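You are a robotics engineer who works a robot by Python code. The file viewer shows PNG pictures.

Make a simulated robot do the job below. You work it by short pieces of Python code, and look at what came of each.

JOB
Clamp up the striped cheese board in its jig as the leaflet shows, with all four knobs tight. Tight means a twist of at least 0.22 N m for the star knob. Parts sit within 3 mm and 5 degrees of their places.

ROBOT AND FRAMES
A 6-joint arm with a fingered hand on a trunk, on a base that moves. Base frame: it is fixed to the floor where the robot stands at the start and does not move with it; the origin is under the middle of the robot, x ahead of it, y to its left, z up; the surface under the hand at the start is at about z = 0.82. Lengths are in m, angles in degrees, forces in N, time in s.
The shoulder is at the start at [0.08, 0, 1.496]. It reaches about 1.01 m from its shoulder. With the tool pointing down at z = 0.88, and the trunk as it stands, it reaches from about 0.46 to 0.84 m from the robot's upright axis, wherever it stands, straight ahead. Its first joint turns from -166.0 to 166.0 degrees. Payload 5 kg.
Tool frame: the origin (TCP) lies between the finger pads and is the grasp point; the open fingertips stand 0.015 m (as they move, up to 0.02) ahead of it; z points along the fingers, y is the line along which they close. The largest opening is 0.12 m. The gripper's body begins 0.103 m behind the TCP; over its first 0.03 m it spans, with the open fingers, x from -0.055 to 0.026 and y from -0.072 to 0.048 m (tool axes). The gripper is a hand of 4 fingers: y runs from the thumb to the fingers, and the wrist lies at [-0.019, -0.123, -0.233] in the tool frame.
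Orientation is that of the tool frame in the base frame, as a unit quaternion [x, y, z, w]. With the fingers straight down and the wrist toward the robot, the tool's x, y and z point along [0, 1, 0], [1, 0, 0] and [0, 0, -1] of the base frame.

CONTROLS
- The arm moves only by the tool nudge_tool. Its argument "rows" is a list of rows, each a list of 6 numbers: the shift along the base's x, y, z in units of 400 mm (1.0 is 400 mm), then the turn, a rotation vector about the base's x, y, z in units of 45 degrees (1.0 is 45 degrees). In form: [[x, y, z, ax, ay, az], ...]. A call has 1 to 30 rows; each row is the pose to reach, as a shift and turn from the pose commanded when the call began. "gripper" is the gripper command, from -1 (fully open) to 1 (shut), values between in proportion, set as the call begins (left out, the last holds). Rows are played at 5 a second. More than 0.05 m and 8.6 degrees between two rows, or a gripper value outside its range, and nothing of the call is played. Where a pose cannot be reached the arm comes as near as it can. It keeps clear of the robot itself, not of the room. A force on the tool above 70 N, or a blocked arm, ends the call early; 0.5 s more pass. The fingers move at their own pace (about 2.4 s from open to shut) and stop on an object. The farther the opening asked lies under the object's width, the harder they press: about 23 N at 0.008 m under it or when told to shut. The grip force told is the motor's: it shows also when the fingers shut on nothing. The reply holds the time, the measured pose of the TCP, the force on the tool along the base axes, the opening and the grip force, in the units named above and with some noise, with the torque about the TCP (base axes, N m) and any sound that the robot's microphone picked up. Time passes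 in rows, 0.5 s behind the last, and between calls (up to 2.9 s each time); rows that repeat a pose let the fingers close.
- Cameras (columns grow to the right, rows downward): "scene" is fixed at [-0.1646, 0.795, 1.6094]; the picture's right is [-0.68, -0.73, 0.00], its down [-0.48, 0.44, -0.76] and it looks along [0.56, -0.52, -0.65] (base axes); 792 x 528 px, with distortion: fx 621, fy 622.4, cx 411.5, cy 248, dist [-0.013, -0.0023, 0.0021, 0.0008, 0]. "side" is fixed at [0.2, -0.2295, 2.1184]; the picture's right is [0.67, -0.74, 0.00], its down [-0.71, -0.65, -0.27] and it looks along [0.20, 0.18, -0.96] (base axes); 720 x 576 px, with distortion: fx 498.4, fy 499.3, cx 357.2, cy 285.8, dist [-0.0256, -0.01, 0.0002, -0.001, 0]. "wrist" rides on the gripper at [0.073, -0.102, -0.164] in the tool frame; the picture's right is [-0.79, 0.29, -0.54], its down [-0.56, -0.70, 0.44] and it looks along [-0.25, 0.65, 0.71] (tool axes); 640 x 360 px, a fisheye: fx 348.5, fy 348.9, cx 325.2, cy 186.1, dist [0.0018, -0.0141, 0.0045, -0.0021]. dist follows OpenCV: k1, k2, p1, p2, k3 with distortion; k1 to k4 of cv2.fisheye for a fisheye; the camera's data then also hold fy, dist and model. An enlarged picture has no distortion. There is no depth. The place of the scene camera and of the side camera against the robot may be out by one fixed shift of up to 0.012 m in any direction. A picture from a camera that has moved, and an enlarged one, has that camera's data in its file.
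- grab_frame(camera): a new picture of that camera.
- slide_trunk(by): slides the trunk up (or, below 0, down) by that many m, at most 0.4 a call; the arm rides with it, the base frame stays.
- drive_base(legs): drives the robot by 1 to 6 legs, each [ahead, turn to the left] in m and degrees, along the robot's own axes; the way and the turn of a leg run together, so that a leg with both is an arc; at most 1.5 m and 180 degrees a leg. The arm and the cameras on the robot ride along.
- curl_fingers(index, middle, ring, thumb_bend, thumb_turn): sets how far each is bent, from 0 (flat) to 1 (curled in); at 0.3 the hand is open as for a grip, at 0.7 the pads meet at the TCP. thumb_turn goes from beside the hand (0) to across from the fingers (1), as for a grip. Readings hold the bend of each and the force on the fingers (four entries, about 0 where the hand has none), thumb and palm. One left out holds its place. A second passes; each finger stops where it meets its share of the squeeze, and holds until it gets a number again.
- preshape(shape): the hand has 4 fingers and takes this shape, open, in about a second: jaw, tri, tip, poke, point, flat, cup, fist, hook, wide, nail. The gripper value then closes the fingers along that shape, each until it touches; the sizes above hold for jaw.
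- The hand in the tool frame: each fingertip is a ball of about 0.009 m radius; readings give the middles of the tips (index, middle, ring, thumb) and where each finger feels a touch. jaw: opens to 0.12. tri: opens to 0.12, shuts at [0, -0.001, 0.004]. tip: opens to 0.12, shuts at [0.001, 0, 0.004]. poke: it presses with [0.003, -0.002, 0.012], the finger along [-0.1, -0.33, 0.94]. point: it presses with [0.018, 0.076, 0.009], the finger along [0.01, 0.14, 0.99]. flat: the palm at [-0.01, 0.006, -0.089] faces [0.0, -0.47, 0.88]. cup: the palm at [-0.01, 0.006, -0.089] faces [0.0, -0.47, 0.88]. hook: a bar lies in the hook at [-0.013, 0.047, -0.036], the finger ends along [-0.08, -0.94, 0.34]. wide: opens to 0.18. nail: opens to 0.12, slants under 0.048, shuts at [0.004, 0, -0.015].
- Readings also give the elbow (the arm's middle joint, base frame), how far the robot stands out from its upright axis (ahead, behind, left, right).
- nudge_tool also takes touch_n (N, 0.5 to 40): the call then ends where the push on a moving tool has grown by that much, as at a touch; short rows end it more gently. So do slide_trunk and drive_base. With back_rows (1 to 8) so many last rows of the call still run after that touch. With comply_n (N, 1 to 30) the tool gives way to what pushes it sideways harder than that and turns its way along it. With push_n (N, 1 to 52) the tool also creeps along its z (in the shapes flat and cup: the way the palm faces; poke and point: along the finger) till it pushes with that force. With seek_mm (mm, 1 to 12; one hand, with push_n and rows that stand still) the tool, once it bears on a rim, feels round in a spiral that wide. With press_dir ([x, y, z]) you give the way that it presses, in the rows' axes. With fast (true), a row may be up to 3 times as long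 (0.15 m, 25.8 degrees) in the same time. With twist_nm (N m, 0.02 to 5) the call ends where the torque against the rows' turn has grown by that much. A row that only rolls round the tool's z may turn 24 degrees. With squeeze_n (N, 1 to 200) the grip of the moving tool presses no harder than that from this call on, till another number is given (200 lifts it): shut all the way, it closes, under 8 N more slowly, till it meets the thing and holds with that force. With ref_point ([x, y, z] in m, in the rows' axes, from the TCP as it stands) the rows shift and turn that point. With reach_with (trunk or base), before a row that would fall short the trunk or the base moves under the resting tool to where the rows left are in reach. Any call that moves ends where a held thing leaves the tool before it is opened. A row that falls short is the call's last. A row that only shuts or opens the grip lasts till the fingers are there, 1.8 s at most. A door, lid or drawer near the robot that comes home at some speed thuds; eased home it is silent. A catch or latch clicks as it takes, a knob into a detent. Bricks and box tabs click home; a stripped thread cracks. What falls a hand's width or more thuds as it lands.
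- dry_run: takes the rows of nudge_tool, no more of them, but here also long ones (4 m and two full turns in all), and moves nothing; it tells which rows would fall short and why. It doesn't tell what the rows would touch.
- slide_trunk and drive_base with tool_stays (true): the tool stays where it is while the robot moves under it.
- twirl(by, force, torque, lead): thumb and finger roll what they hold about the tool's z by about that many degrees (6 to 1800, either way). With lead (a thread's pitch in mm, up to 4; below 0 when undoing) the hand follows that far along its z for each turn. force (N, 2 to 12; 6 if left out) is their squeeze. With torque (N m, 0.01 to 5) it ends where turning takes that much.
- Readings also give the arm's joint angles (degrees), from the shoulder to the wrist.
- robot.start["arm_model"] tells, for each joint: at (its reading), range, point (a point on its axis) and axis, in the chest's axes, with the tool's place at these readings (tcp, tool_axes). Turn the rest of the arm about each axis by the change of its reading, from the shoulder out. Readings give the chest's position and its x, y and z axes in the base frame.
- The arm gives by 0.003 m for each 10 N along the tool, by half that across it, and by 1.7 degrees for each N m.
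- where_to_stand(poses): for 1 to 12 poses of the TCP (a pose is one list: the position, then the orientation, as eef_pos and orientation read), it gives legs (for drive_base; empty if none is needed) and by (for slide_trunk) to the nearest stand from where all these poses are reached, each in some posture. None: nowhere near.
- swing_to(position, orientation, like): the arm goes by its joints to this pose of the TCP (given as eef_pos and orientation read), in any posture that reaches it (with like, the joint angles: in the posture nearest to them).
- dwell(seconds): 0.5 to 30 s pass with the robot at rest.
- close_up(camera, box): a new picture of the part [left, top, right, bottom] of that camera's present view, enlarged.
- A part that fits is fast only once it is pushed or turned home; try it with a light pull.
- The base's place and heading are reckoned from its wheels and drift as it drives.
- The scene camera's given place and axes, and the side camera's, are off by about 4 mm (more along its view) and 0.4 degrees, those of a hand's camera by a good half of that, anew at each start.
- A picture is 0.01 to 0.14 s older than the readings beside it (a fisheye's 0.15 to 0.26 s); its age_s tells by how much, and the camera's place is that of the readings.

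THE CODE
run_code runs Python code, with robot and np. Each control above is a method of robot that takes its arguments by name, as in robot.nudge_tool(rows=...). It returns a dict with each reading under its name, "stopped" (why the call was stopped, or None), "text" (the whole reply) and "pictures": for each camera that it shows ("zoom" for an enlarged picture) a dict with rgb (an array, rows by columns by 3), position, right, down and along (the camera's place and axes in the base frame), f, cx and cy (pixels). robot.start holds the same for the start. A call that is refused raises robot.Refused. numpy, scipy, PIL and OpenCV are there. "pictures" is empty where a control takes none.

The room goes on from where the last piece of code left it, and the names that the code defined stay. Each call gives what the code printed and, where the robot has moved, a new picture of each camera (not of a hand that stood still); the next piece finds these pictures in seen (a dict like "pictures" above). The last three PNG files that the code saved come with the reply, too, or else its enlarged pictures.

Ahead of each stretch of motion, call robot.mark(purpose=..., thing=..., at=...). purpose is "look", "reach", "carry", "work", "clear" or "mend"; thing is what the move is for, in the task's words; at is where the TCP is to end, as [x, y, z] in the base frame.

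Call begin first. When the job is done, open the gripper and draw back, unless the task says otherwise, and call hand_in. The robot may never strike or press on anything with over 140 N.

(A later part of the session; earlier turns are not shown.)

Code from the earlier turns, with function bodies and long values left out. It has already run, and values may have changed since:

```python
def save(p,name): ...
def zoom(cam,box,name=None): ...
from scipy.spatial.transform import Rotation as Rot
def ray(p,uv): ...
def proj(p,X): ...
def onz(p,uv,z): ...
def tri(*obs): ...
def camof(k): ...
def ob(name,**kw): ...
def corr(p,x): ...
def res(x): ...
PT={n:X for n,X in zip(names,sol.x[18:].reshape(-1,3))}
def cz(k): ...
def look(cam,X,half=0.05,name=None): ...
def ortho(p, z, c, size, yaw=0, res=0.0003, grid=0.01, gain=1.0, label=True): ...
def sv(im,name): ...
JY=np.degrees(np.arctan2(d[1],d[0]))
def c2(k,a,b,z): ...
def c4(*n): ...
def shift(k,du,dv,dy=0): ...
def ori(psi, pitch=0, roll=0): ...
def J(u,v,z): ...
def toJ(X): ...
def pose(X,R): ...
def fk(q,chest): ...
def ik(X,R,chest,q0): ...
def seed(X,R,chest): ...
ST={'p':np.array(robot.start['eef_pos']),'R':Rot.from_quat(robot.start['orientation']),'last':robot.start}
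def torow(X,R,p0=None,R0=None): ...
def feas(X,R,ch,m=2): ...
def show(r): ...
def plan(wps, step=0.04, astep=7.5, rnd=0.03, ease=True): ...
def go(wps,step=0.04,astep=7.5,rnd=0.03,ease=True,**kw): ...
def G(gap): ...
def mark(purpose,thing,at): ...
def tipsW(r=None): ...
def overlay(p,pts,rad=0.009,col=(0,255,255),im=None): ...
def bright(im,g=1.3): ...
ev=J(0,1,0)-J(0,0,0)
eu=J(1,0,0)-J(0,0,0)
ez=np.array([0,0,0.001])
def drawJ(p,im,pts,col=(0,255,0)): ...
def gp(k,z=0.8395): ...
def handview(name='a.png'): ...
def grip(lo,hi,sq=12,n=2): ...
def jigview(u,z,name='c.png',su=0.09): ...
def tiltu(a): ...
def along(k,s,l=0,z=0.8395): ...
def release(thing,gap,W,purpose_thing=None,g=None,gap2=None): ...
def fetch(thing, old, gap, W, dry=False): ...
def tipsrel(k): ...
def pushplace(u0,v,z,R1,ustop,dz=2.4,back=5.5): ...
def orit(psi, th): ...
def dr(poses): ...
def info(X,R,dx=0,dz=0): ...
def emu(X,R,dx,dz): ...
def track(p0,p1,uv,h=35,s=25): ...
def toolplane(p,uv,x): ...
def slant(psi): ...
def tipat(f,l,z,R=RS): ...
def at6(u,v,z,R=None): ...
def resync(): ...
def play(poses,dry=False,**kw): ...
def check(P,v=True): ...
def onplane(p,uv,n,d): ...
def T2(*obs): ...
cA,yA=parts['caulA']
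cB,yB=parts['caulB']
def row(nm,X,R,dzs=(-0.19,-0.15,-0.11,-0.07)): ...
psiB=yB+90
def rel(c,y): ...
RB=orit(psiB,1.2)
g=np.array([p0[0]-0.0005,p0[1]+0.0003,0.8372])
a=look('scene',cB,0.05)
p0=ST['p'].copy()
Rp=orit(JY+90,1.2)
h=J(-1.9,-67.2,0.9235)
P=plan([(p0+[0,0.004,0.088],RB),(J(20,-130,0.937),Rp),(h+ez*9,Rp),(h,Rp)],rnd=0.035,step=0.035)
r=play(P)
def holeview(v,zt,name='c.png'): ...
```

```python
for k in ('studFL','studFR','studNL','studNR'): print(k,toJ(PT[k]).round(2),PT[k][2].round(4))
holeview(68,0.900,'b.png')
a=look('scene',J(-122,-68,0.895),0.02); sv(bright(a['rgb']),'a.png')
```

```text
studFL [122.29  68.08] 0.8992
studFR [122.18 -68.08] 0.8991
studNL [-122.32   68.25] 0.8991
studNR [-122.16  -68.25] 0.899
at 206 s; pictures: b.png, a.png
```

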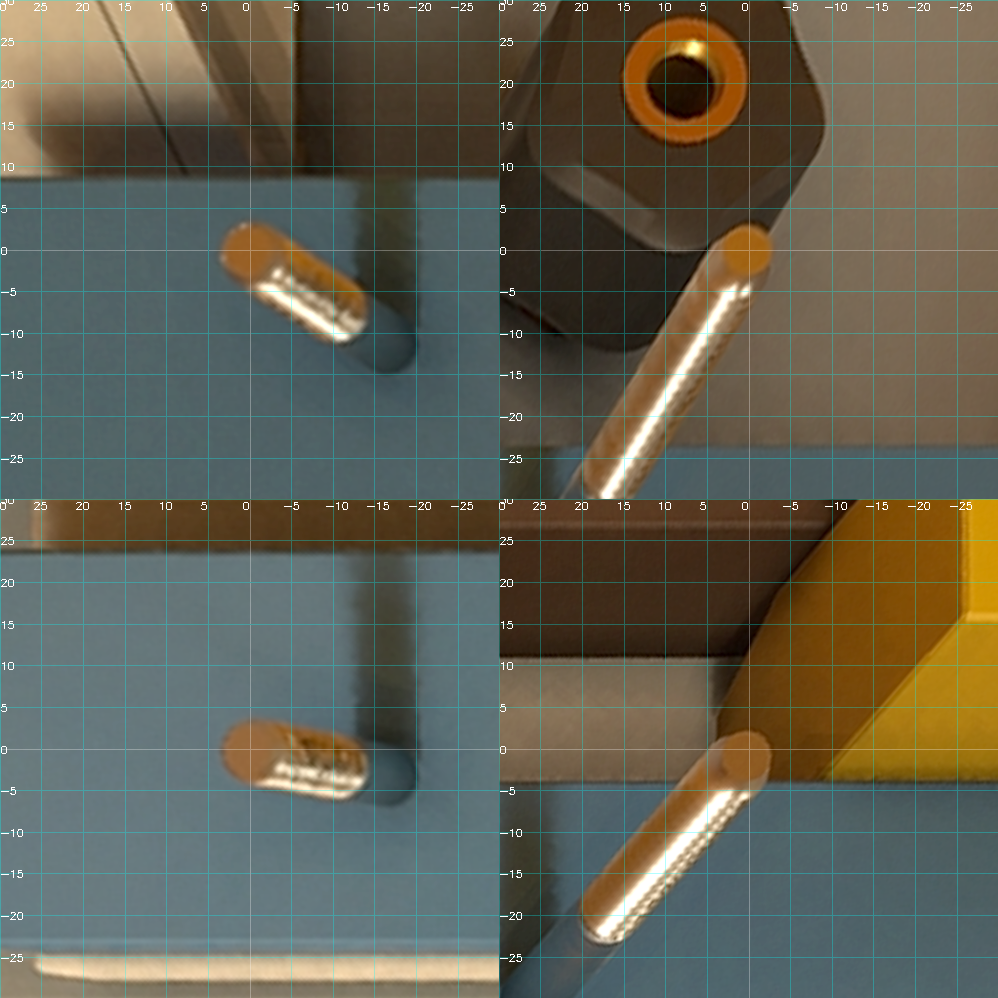

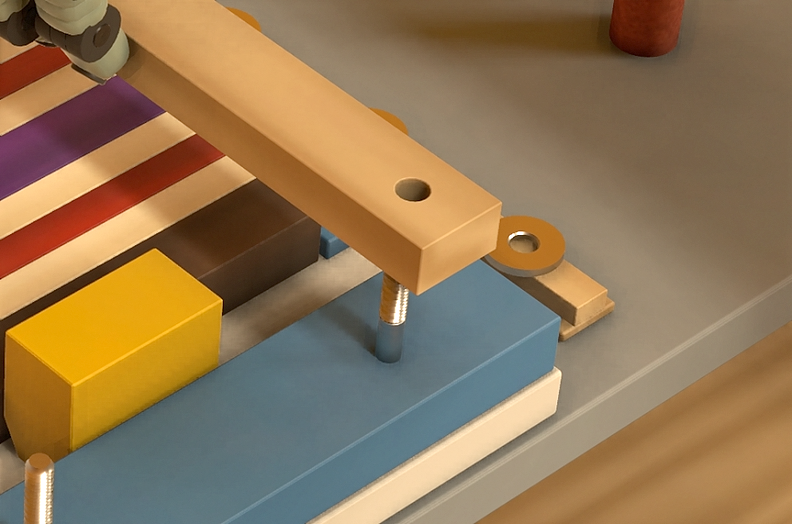

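```python
resync();p0=ST['p'].copy();R1=ST['R']
tgt=p0+eu*0.8+ev*1.7
def settle_down(tgt,zs,R1,tol=0.9,**kw):
    # go down through heights zs over tgt; returns the xy error (mm, jig axes)
    off=ST.get('off',np.zeros(3))
    r=play([(np.array([tgt[0],tgt[1],z])+off,R1) for z in zs],**kw)
    err=np.array(r['eef_pos'])-tgt;err[2]=0
    return r,err
ST['off']=np.zeros(3)
r,err=settle_down(tgt,[p0[2]-0.002,p0[2]-0.004],R1,touch_n=2.5)
print('err',err*1000)
if np.linalg.norm(err)<0.0011 and not r['stopped']:
    ST['off']=-err*0.8
    z=r['eef_pos'][2]
    r,err=settle_down(tgt,[ST['p'][2]-d/1000 for d in (1.5,3,5,8,12,17,22,27,32,36,39,41,42.5,44,45.5)],R1,touch_n=3)
    print('err',err*1000)
holeview(-68,r['eef_pos'][2]+0.0007)
```

```text
t 206.6 stop: None pos [0.448  0.1369 0.919 ] dcmd [ 2.2 -0.2  1.5] [ 0.1 -0.2 -0.1] F [1.0, 0.3, -1.1] T [-0.01, 0.01, 0.02] gap 0.0263 grip 16.2 ff [8.0, 6.7, 0.1, 0.0, 14.6, 0.0]
    {'touch': [[0.0109, 0.0138, 0.0052], [-0.0112, 0.0156, 0.0036], None, [-0.0003, -0.017, 0.0031]], "joints allow a turn about the tool's z of": [150.0, -10.0]}
err [ 2.1798 -0.2381  0.    ]
at 207 s; pictures: scene, wrist, side, c.png
```

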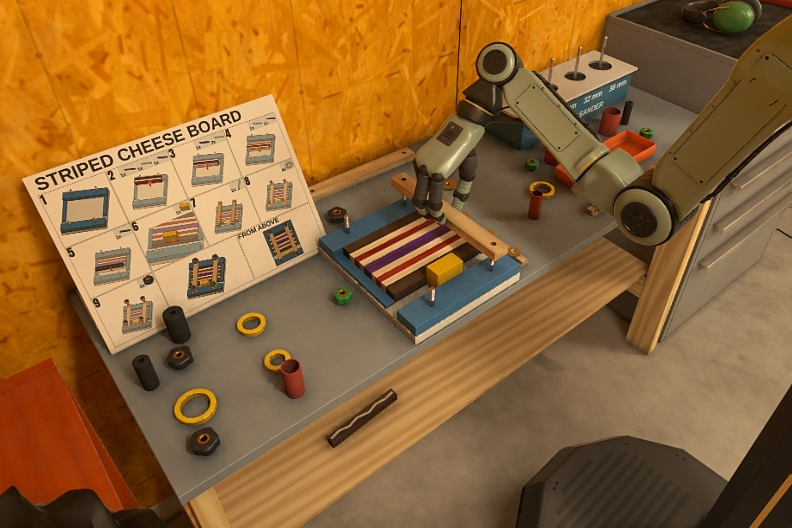

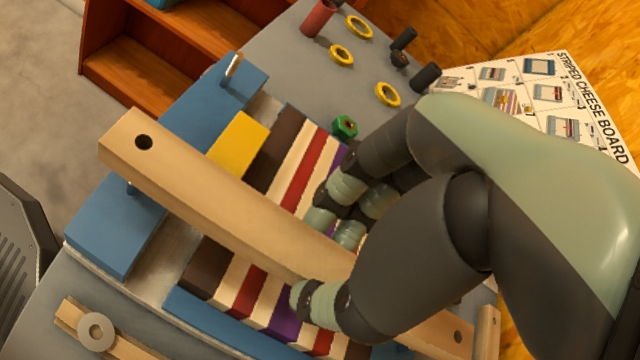

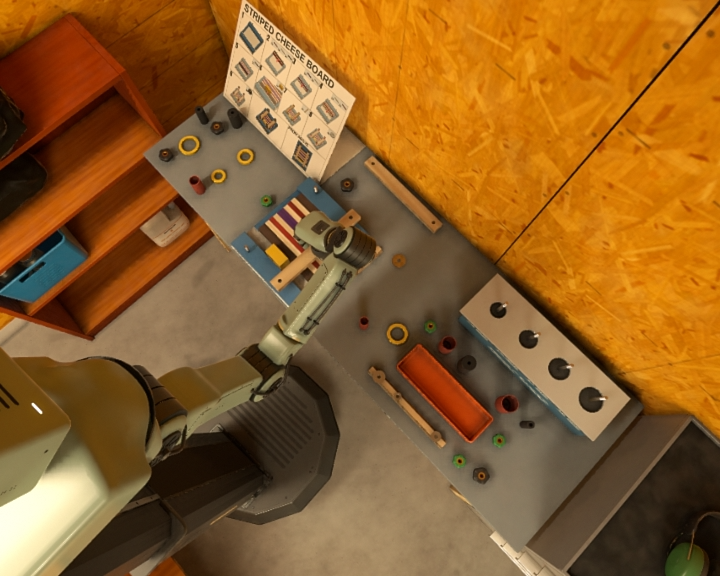

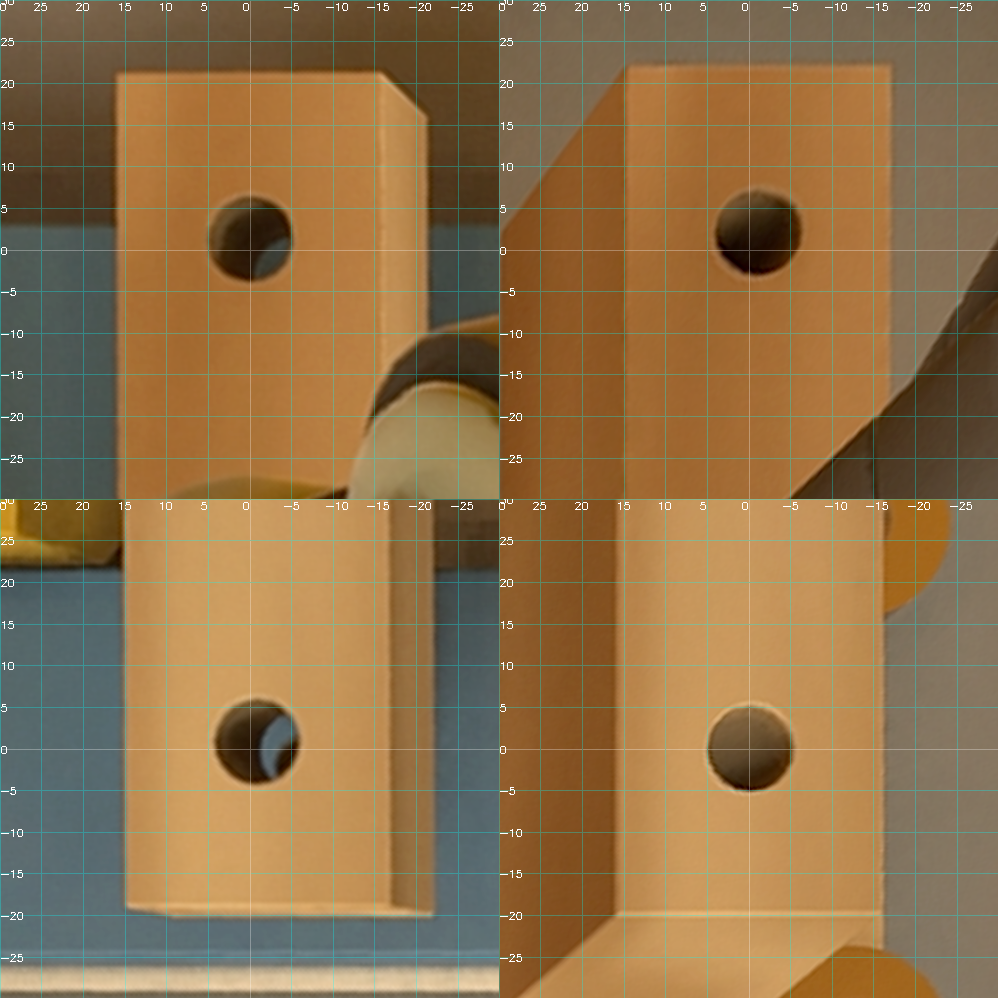

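```python
resync();p0=ST['p'].copy();R1=ST['R']
t2=p0-eu*0.7+ev*0.2
P=[(t2-ez*d,R1) for d in (1.5,3,4.5,6.5,9.5,14,19,24,29,34,38,40.5,42,43.5,45,46.5,48)]
r=play(P,touch_n=3)
print(toJ(r['eef_pos']))
holeview(-68,r['eef_pos'][2]+0.0007)
```

```text
t 209.2 stop: stopped in row 11: the force on the tool changed by as much as was asked; the commanded pose now lies on the row's line, as far along as the tool got pos [0.4468 0.1378 0.8926] dcmd [0. 0. 0.] [-0.1  0.1  0.5] F [-1.1, -0.3, -0.8] T [0.01, 0.03, 0.0] gap 0.0263 grip 16.1 ff [8.3, 6.6, 0.1, 0.1, 14.7, 0.1]
    {'touch': [[0.0106, 0.0141, 0.0046], [-0.0107, 0.0152, 0.0042], None, [0.0, -0.017, 0.0036]], "joints allow a turn about the tool's z of": [150.0, -20.0], 'stopped in row 11': "the force on the tool changed by as much as was asked; the commanded pose now lies on the row's line, as far along as the tool got"}
[ -1.5325 -64.5743]
at 209 s; pictures: scene, wrist, side, c.png
```

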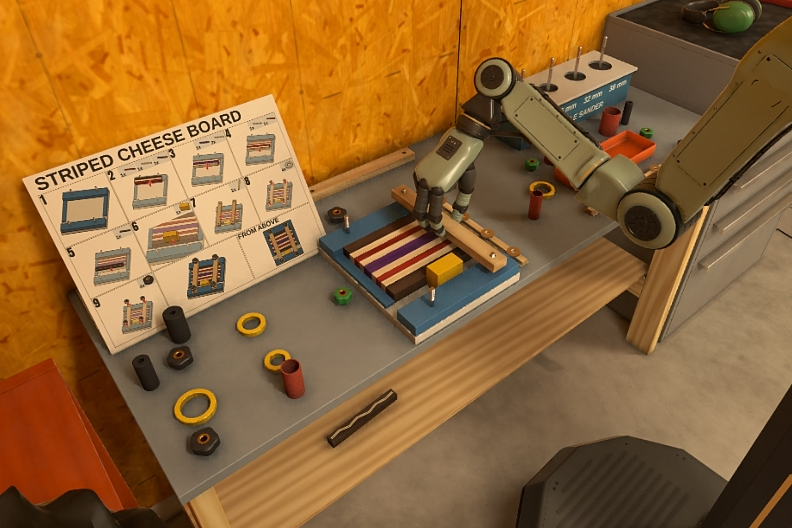

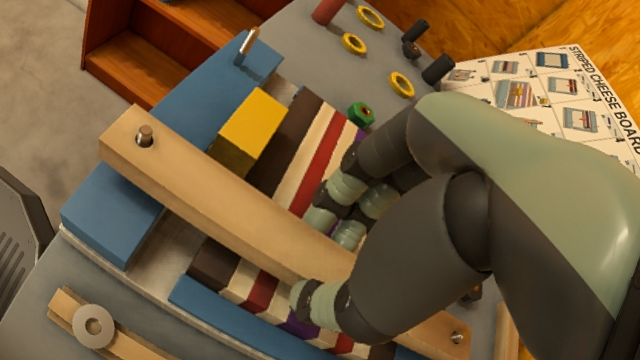

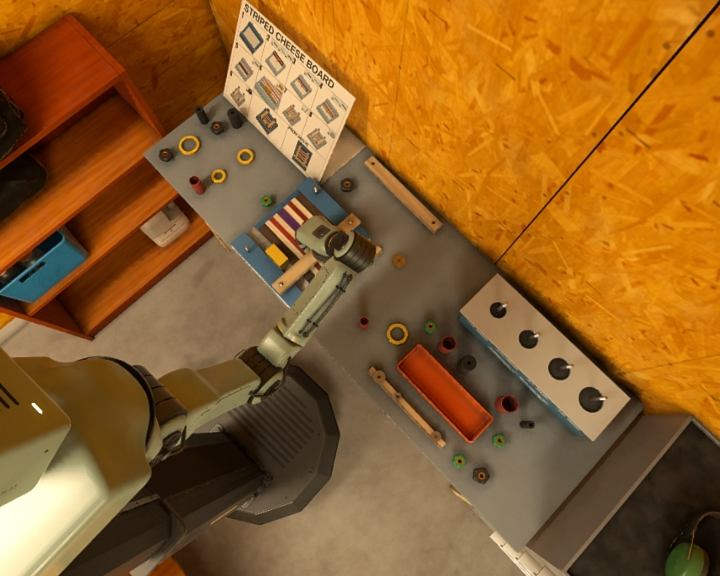

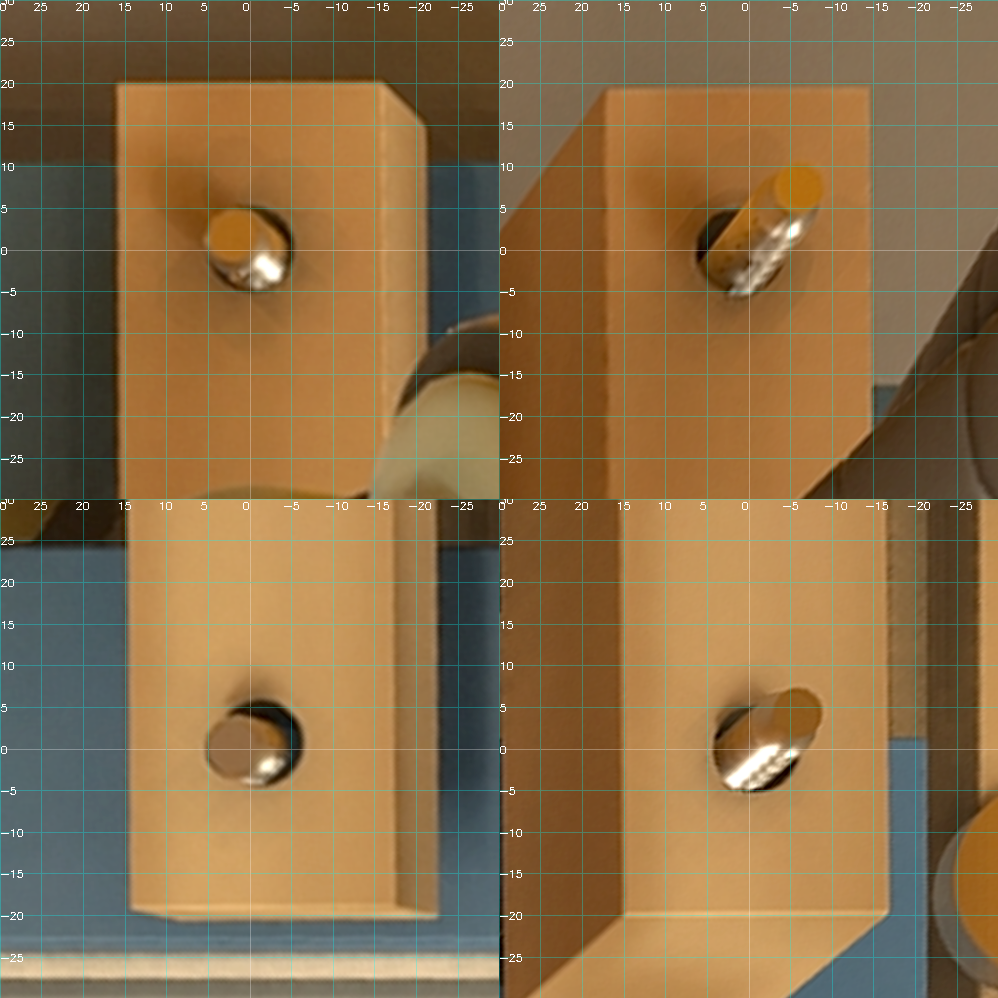

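```python
resync();p0=ST['p'].copy();R1=Rot.from_euler('z',-0.3,degrees=True)*ST['R']
t2=p0-eu*0.4+ev*0.4
P=[(t2-ez*d,R1) for d in (2,6,10,13,15,16.5,18,19.5,21,22.5)]
r=play(P,touch_n=6)
print(toJ(r['eef_pos']))
holeview(-68,0.876)
```

```text
t 211.3 stop: stopped in row 8: the force on the tool changed by as much as was asked; the commanded pose now lies on the row's line, as far along as the tool got pos [0.4468 0.1368 0.8769] dcmd [0. 0. 0.] [ 0.1 -0.  -0. ] F [0.2, -0.8, 1.1] T [0.01, 0.0, 0.03] gap 0.0263 grip 16.2 ff [8.2, 6.8, 0.1, 0.0, 15.0, 0.0]
    {'touch': [[0.0114, 0.0134, 0.005], [-0.0107, 0.0149, 0.0044], None, [-0.0003, -0.0184, 0.0028]], "joints allow a turn about the tool's z of": [160.0, -20.0], 'stopped in row 8': "the force on the tool changed by as much as was asked; the commanded pose now lies on the row's line, as far along as the tool got"}
[ -1.4606 -65.5717]
at 211 s; pictures: scene, wrist, side, c.png
```

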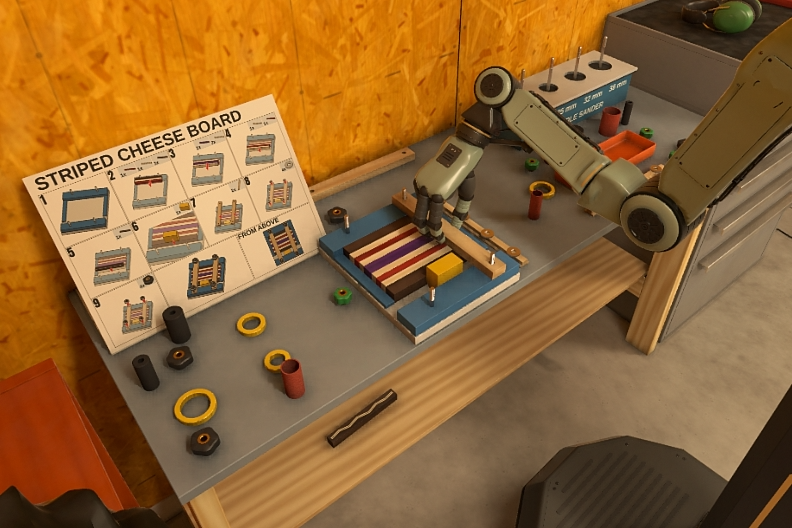

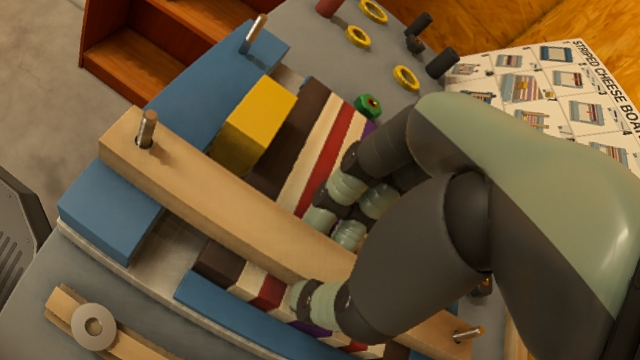

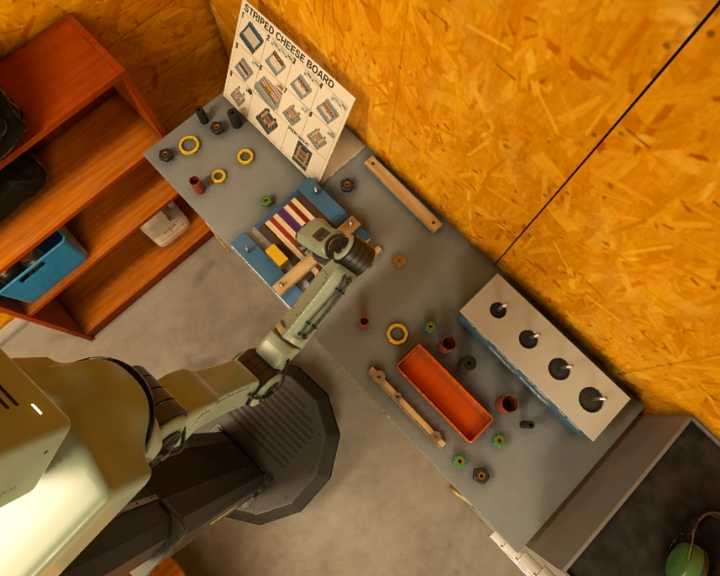

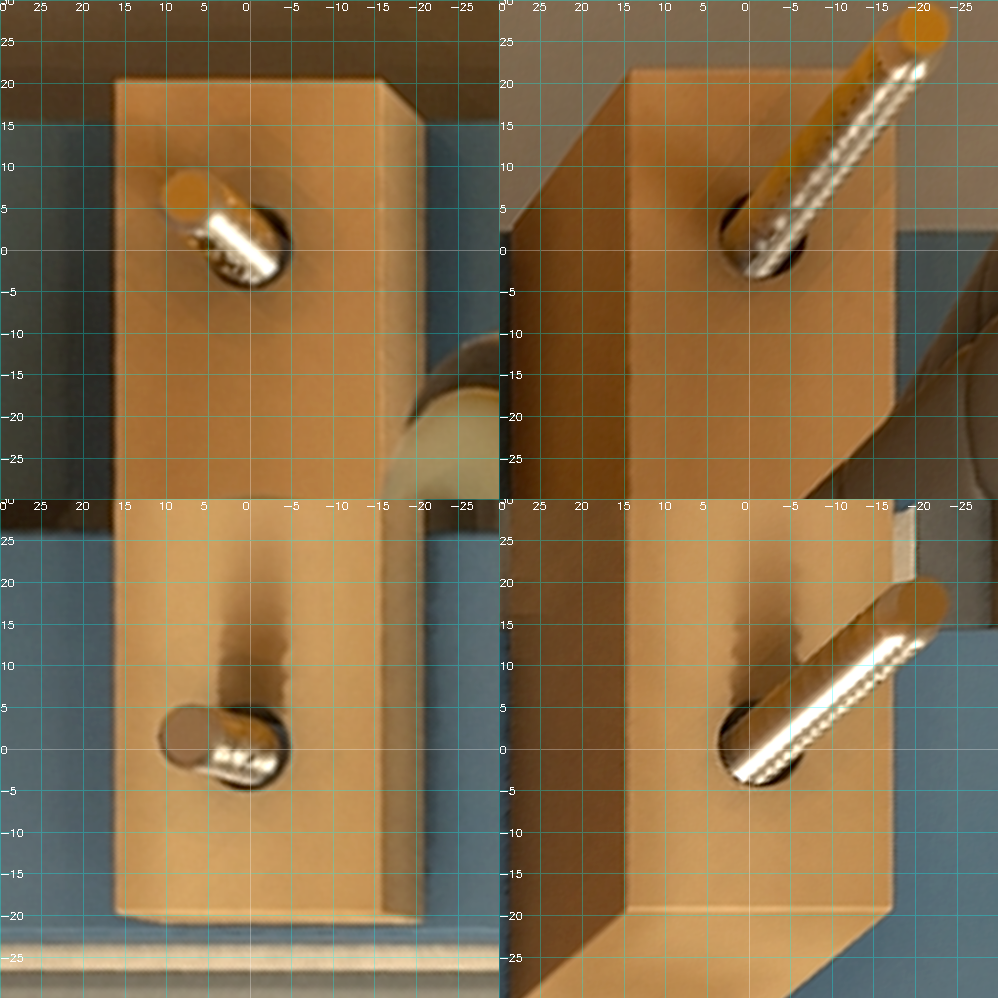

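```python
ims=[ortho(look(cam,cA,0.2),z,cA,(0.20,0.36),yA-90,res=0.0004,gain=1.1) for cam,z in(('side',cA[2]),('scene',0.8205))]
sv(np.vstack(ims),'b.png')
a=look('scene',cA,0.15); sv(bright(a['rgb']),'a.png')
```

```text
at 211 s; pictures: b.png, a.png
```

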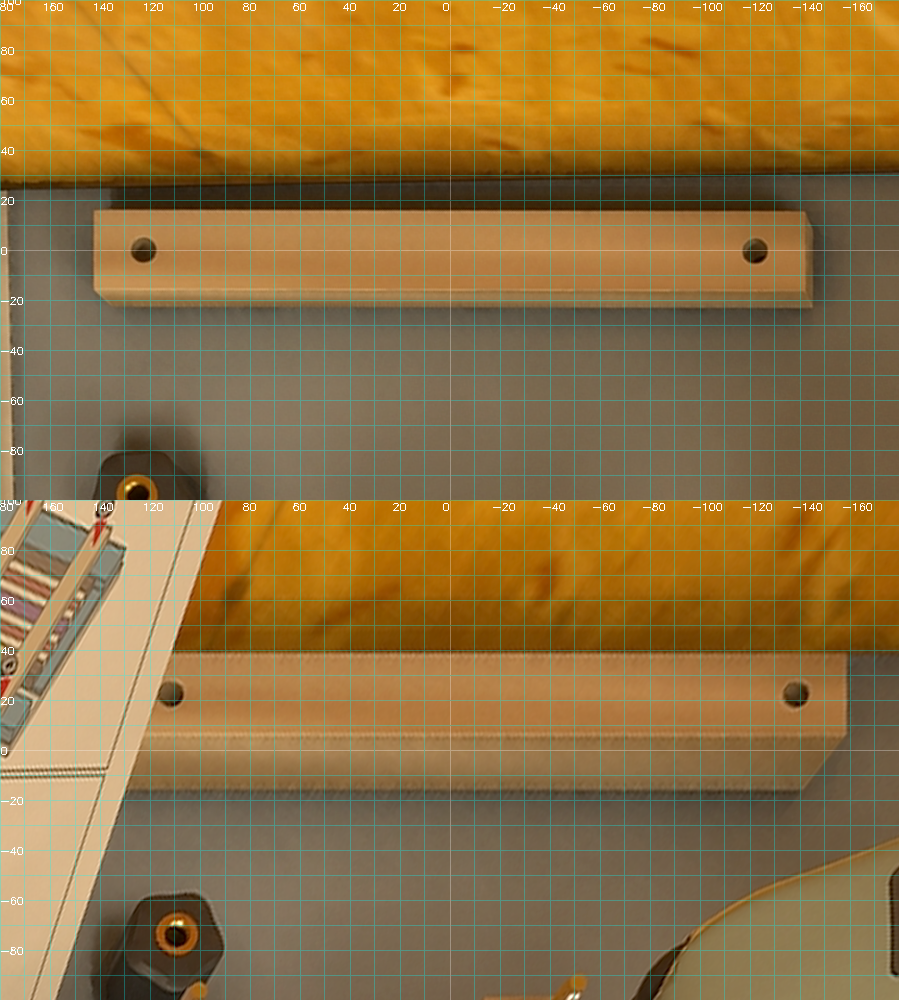

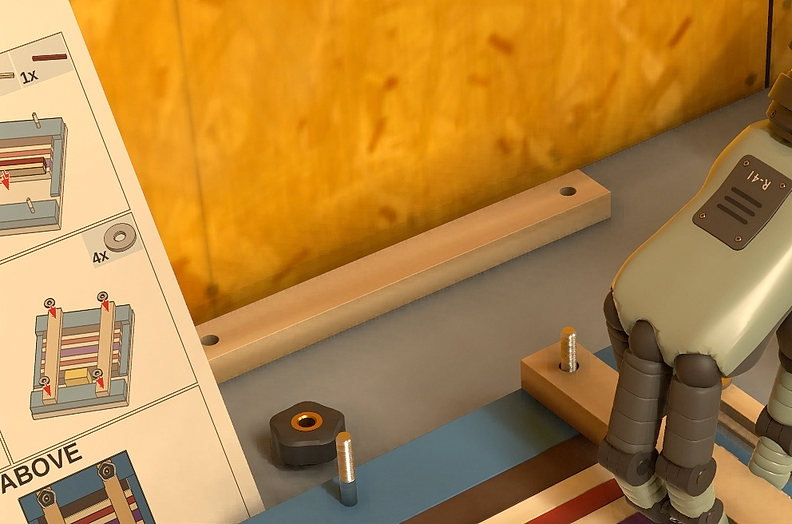

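```python
resync();p0=ST['p'].copy();R0=ST['R']
mark('clear','first bar',p0+ez*45)
r=play([(p0-ez*0.7,R0),(p0,R0)],gripper=G(0.044))
print(r['finger_gap'])
psiA=yA-90;aA=np.radians(psiA);fa=np.array([np.cos(aA),np.sin(aA),0]);fl=np.array([-np.sin(aA),np.cos(aA),0])
ft=np.array(r['fingertips']);fo=(ft[0]+ft[1])/2;print(fo)
def atF(al,z,lean,lat=0):
    R=orit(psiA,lean);X=np.array([cA[0],cA[1],0])+fa*al/1000+fl*lat/1000+[0,0,z];return (X-R.apply(fo),R)
h=atF(-4,0.859,12)
mark('reach','second bar',atF(-1,0.8466,12)[0])
P=plan([(p0+ez*52,R0),(atF(-60,0.925,12)[0],orit(8,11)),(atF(-12,0.885,12)[0],h[1]),h],rnd=0.03)
check(P)
if r['finger_gap']>0.038:
    r=play(P)
    print(rel(cA,psiA))
    a=look('scene',cA+[0,0,0.03],0.07); sv(overlay(a,tipsW()[[0,1,3]],im=bright(a['rgb'])),'a.png')
    sv(ortho(look('side',cA,0.1),0.905,cA,(0.16,0.16),psiA,res=0.0003,gain=1.1),'b.png')
```

```text
t 213.0 stop: None pos [0.4473 0.1384 0.8761] dcmd [ 0.5  1.6 -0.8] [0. 0. 0.] F [-0.2, 0.1, 0.0] T [-0.01, -0.02, -0.03] gap 0.0441 grip 0.1 ff [0.0, 0.1, 0.0, 0.0, 0.0, 0.1]
    {"joints allow a turn about the tool's z of": [160.0, -20.0]}
0.0441
[-0.0002  0.0309  0.0049]
rows 16 elbow j 70..104 wrist 107 err 0.0 elbow x rel 0.208 z 1.029
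t 216.7 stop: None pos [0.717  0.0978 0.8595] dcmd [1.8 1.5 2.2] [-0.   0.2  0.2] F [-0.6, -0.2, 0.8] T [0.01, 0.01, 0.0] gap 0.0441 grip 0.1 ff [0.1, 0.0, 0.0, 0.0, 0.0, 0.1]
    {"joints allow a turn about the tool's z of": [70.0, -90.0]}
[[ -2.7092  12.4621   0.861 ]
 [ -1.9339  -8.9355   0.8611]
 [-54.1172 -31.2633   0.9211]
 [-64.5835   2.9533   0.8503]]
at 217 s; pictures: scene, wrist, side, a.png, b.png
```

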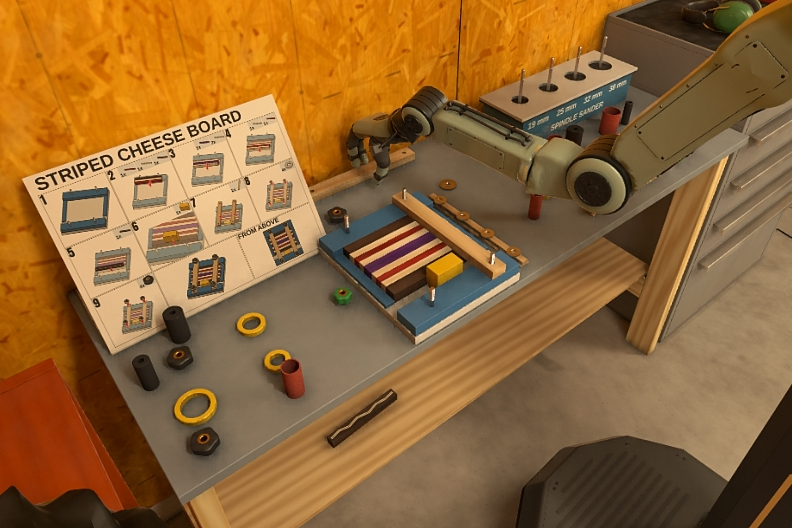

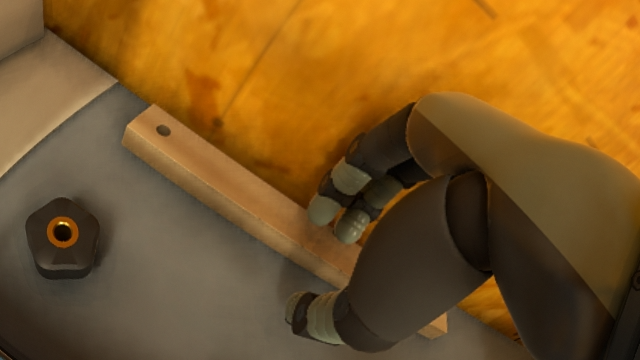

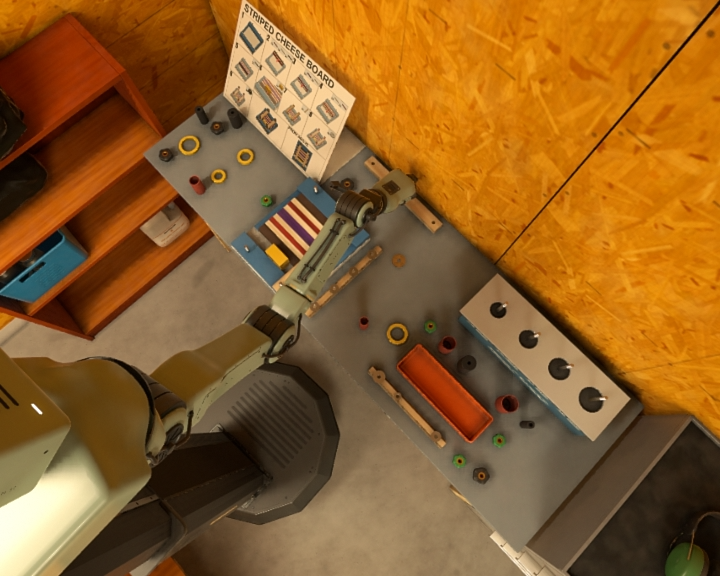

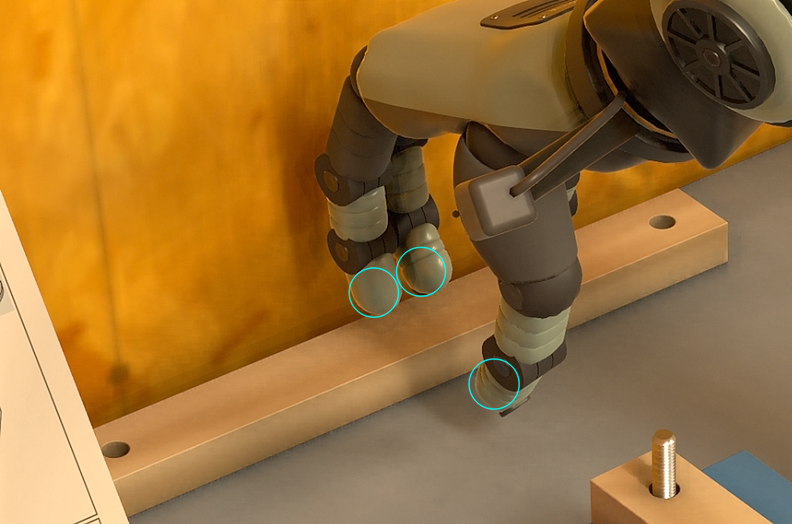

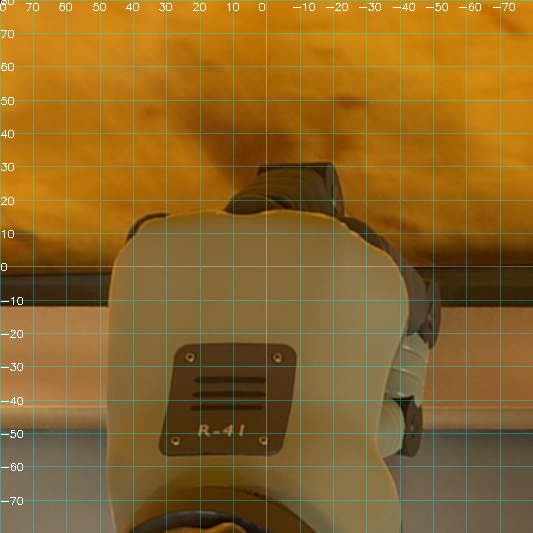

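```python
resync();p0=ST['p'].copy();R1=ST['R']
p0=p0-fl*0.0015+fa*0.0005
mark('reach','second bar',p0-ez*14)
r=play([(p0-ez*d,R1) for d in (4,8,11,13,14.5,16,17.5,19)],touch_n=3)
print(rel(cA,psiA))
if r['stopped']:
    resync();p0=ST['p'].copy()
    mark('work','second bar',p0-fa*0.047)
    r=play([(p0-fa*d/1000,R1) for d in (1.5,5,11,18,25,32,39,44,47)],push_n=4.5,press_dir=[0,0,-1]);resync()
    print(rel(cA,psiA))
ims=[ortho(look(cam,cA-fa*0.04,0.2),cA[2],cA,(0.20,0.36),yA-90,res=0.0004,gain=1.1) for cam in('side','scene')]
sv(np.vstack(ims),'b.png')
```

```text
t 218.4 stop: stopped in row 6: the force on the tool changed by as much as was asked; the commanded pose now lies on the row's line, as far along as the tool got pos [0.7171 0.0949 0.8467] dcmd [0. 0. 0.] [-0.1 -0.1  0.2] F [0.9, 0.2, 0.8] T [-0.04, 0.02, -0.01] gap 0.0443 grip 0.0 ff [0.0, 1.0, 0.1, 0.0, 0.0, 0.0]
    {'touch': [None, [-0.0168, 0.0293, 0.0153], None, None], "joints allow a turn about the tool's z of": [70.0, -80.0], 'stopped in row 6': "the force on the tool changed by as much as was asked; the commanded pose now lies on the row's line, as far along as the tool got"}
[[ -2.3712   9.669    0.8483]
 [ -1.5389 -11.7263   0.8484]
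 [-53.7515 -34.096    0.9083]
 [-64.2038  -0.0228   0.8374]]
t 220.7 stop: None pos [0.6699 0.1014 0.8417] dcmd [0. 0. 0.] [ 0.  -0.2 -0.3] F [1.5, 0.2, 4.5] T [0.0, 0.12, -0.04] gap 0.0423 grip 0.1 ff [0.1, 0.0, 0.0, 0.1, 4.5, 0.0]
    {'touch': [None, None, None, [0.0055, -0.0328, 0.0152]], "joints allow a turn about the tool's z of": [90.0, -110.0]}
[[ -49.8855   11.5006    0.8433]
 [ -49.2304   -9.901     0.8434]
 [-101.7049  -31.9782    0.9032]
 [-108.6914    0.4393    0.8327]]
at 221 s; pictures: scene, wrist, side, b.png
```

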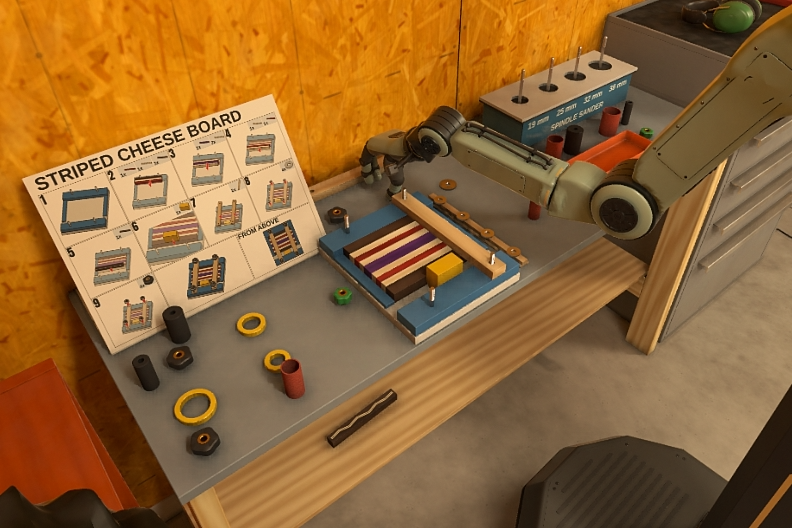

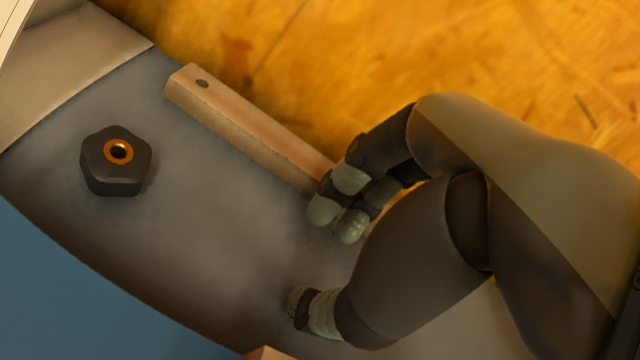

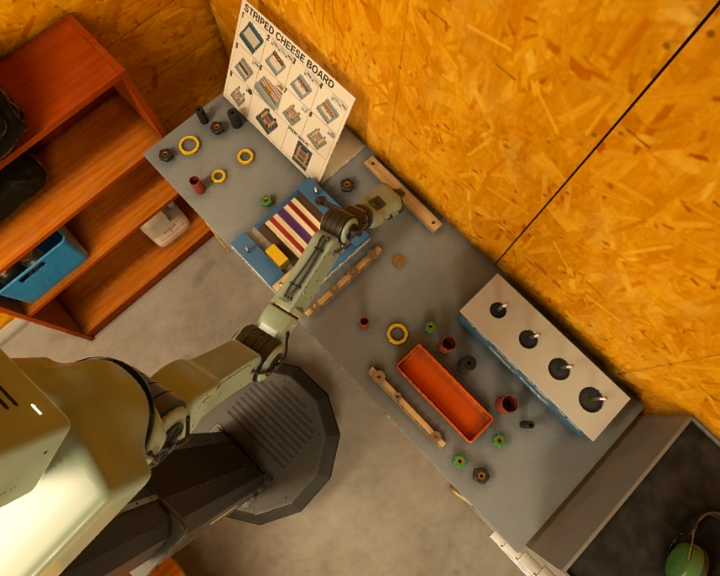

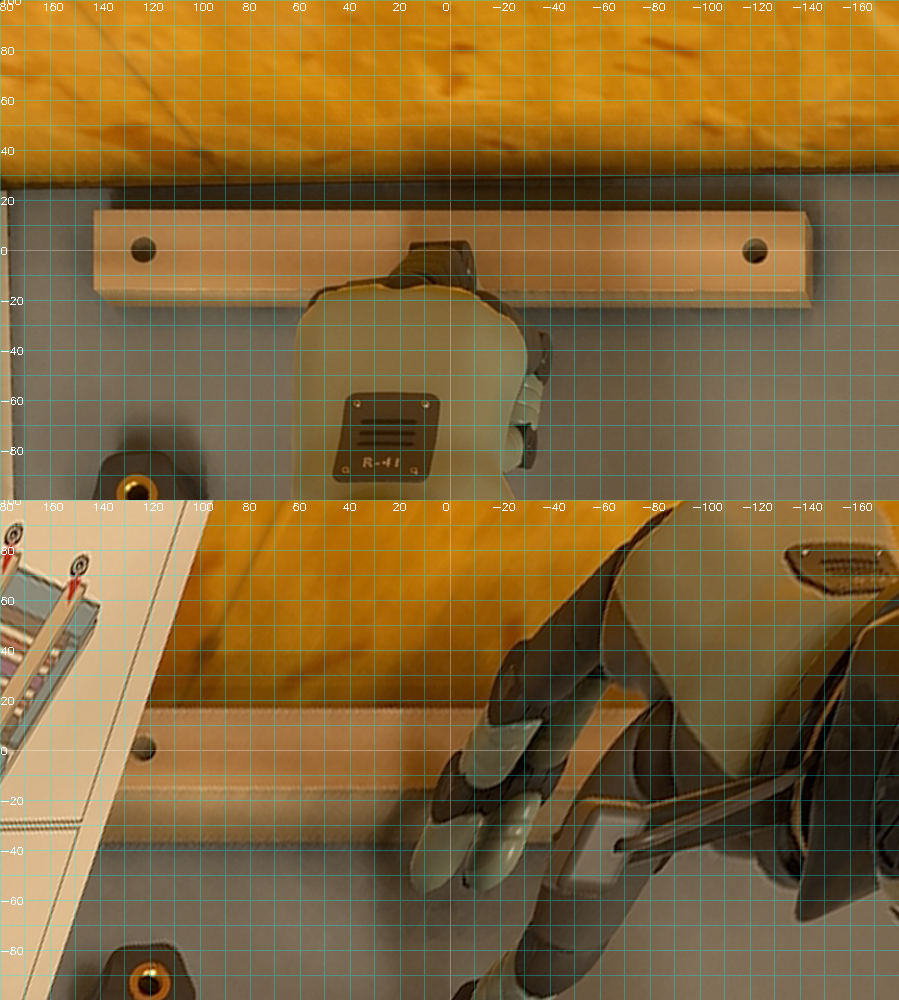

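```python
resync();p0=ST['p'].copy()
R1=orit(psiA,6)
e=p0+ez*20+fa*0.012-fl*0.014
mark('mend','second bar',e)
r=play([(p0+ez*6,ST['R']),(p0+ez*15+fa*0.006-fl*0.007,orit(psiA,9)),(e,R1)])
r=robot.preshape(shape='point');show(r);print(np.array(r['fingertips'])*1000)
print(rel(cA,psiA))
a=look('scene',cA+[-0.02,0,0.03],0.07); sv(overlay(a,tipsW()[[0,1,3]],im=bright(a['rgb'])),'a.png')
sv(ortho(look('side',cA,0.1),tipsW()[0,2],cA,(0.16,0.16),psiA,res=0.0003,gain=1.1),'b.png')
```

```text
t 221.8 stop: None pos [0.6807 0.0844 0.8595] dcmd [ 0.2 -1.9 -2.2] [ 0.1  0.3 -0.1] F [0.1, 0.0, 0.8] T [0.0, -0.02, 0.03] gap 0.0424 grip 0.1 ff [0.1, 0.1, 0.0, 0.0, 0.1, 0.0]
    {"joints allow a turn about the tool's z of": [80.0, -90.0]}
t 223.4 stop: None pos [0.6803 0.0845 0.8599] dcmd [-0.2 -1.8 -1.8] [ 0.1  0.2 -0.3] F [0.2, -0.5, -0.4] T [0.0, -0.05, 0.0] gap 0.0001 grip 0.0 ff [0.0, 0.0, 0.1, 0.0, 0.0, 0.1]
[[ 17.   77.9  -0.7]
 [-12.5  -9.2 -65.9]
 [-32.4 -12.7 -67.6]
 [ 23.5  38.7 -32.2]]
[[  8.599    1.8382   0.8684]
 [-84.7435 -27.2563   0.9245]
 [-88.4908 -47.1396   0.9259]
 [-33.533    8.5201   0.8958]]
at 223 s; pictures: scene, wrist, side, a.png, b.png
```

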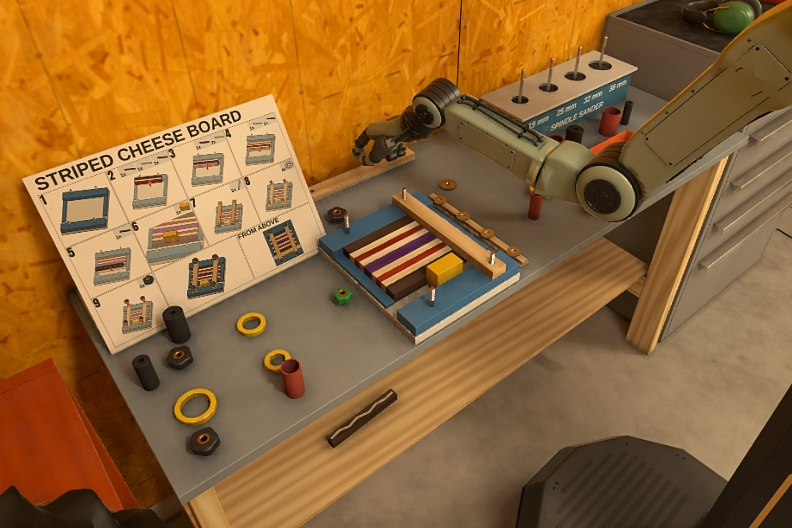

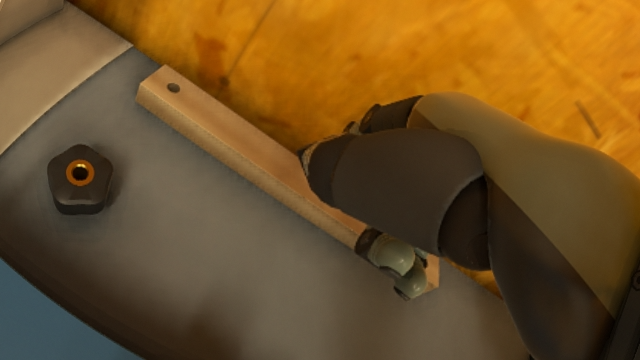

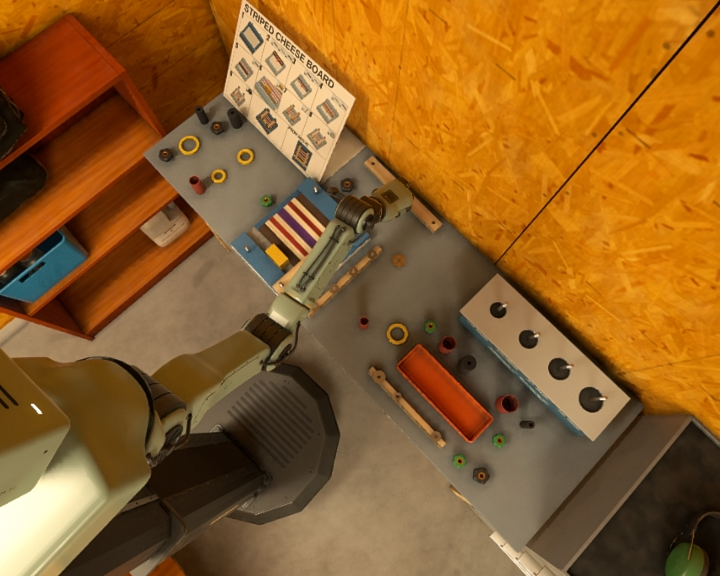

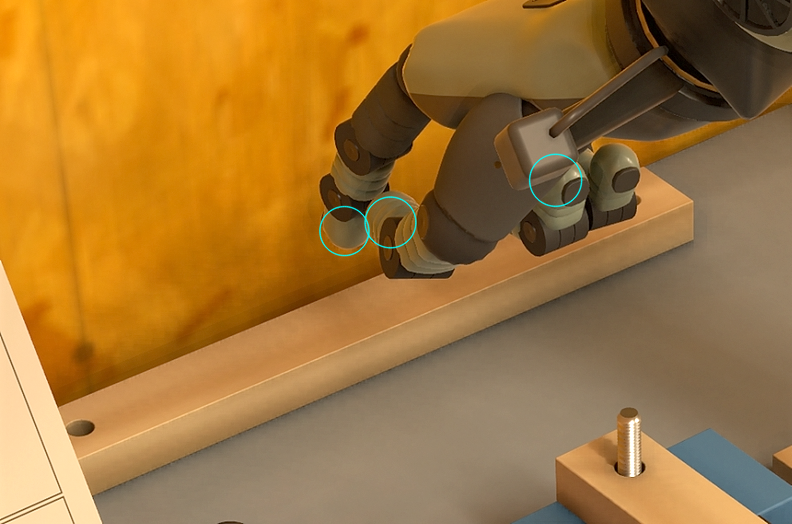

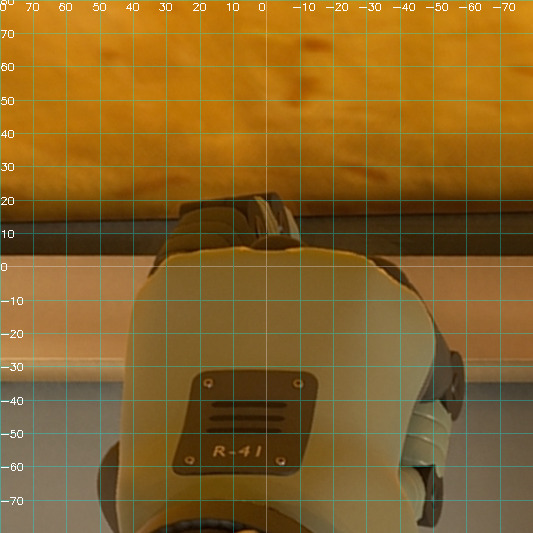

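```python
resync();p0=ST['p'].copy();R1=ST['R']
t=p0+fa*0.0135-fl*0.0015
mark('mend','second bar',t-ez*25)
r=play([(p0+fa*0.006-ez*3,R1),(t-fa*0.002-ez*9,R1),(t-ez*15,R1),(t-ez*19,R1)]+[(t-ez*d,R1) for d in (21.5,23,24.5,26,27.5,29,30.5)],touch_n=2.5)
print(rel(cA,psiA)[0])
a=look('scene',cA+[0,0,0.02],0.04); sv(overlay(a,tipsW()[[0]],im=bright(a['rgb'])),'a.png')
sv(ortho(look('side',cA,0.06),0.8376,cA,(0.12,0.12),psiA,res=0.0002,gain=1.1),'b.png')
```

```text
t 226.1 stop: stopped in row 10: the force on the tool changed by as much as was asked; the commanded pose now lies on the row's line, as far along as the tool got pos [0.6939 0.0807 0.834 ] dcmd [0. 0. 0.] [-0.  -0.3  0. ] F [0.6, -0.4, 0.7] T [-0.01, -0.04, -0.04] gap 0.0001 grip 0.0 ff [1.0, 0.0, 0.0, 0.0, 0.0, 0.1]
    {'touch': [[0.0172, 0.067, 0.0029], None, None, None], "joints allow a turn about the tool's z of": [70.0, -80.0], 'stopped in row 10': "the force on the tool changed by as much as was asked; the commanded pose now lies on the row's line, as far along as the tool got"}
[19.0568 -0.1664  0.8408]
at 226 s; pictures: scene, wrist, side, a.png, b.png
```

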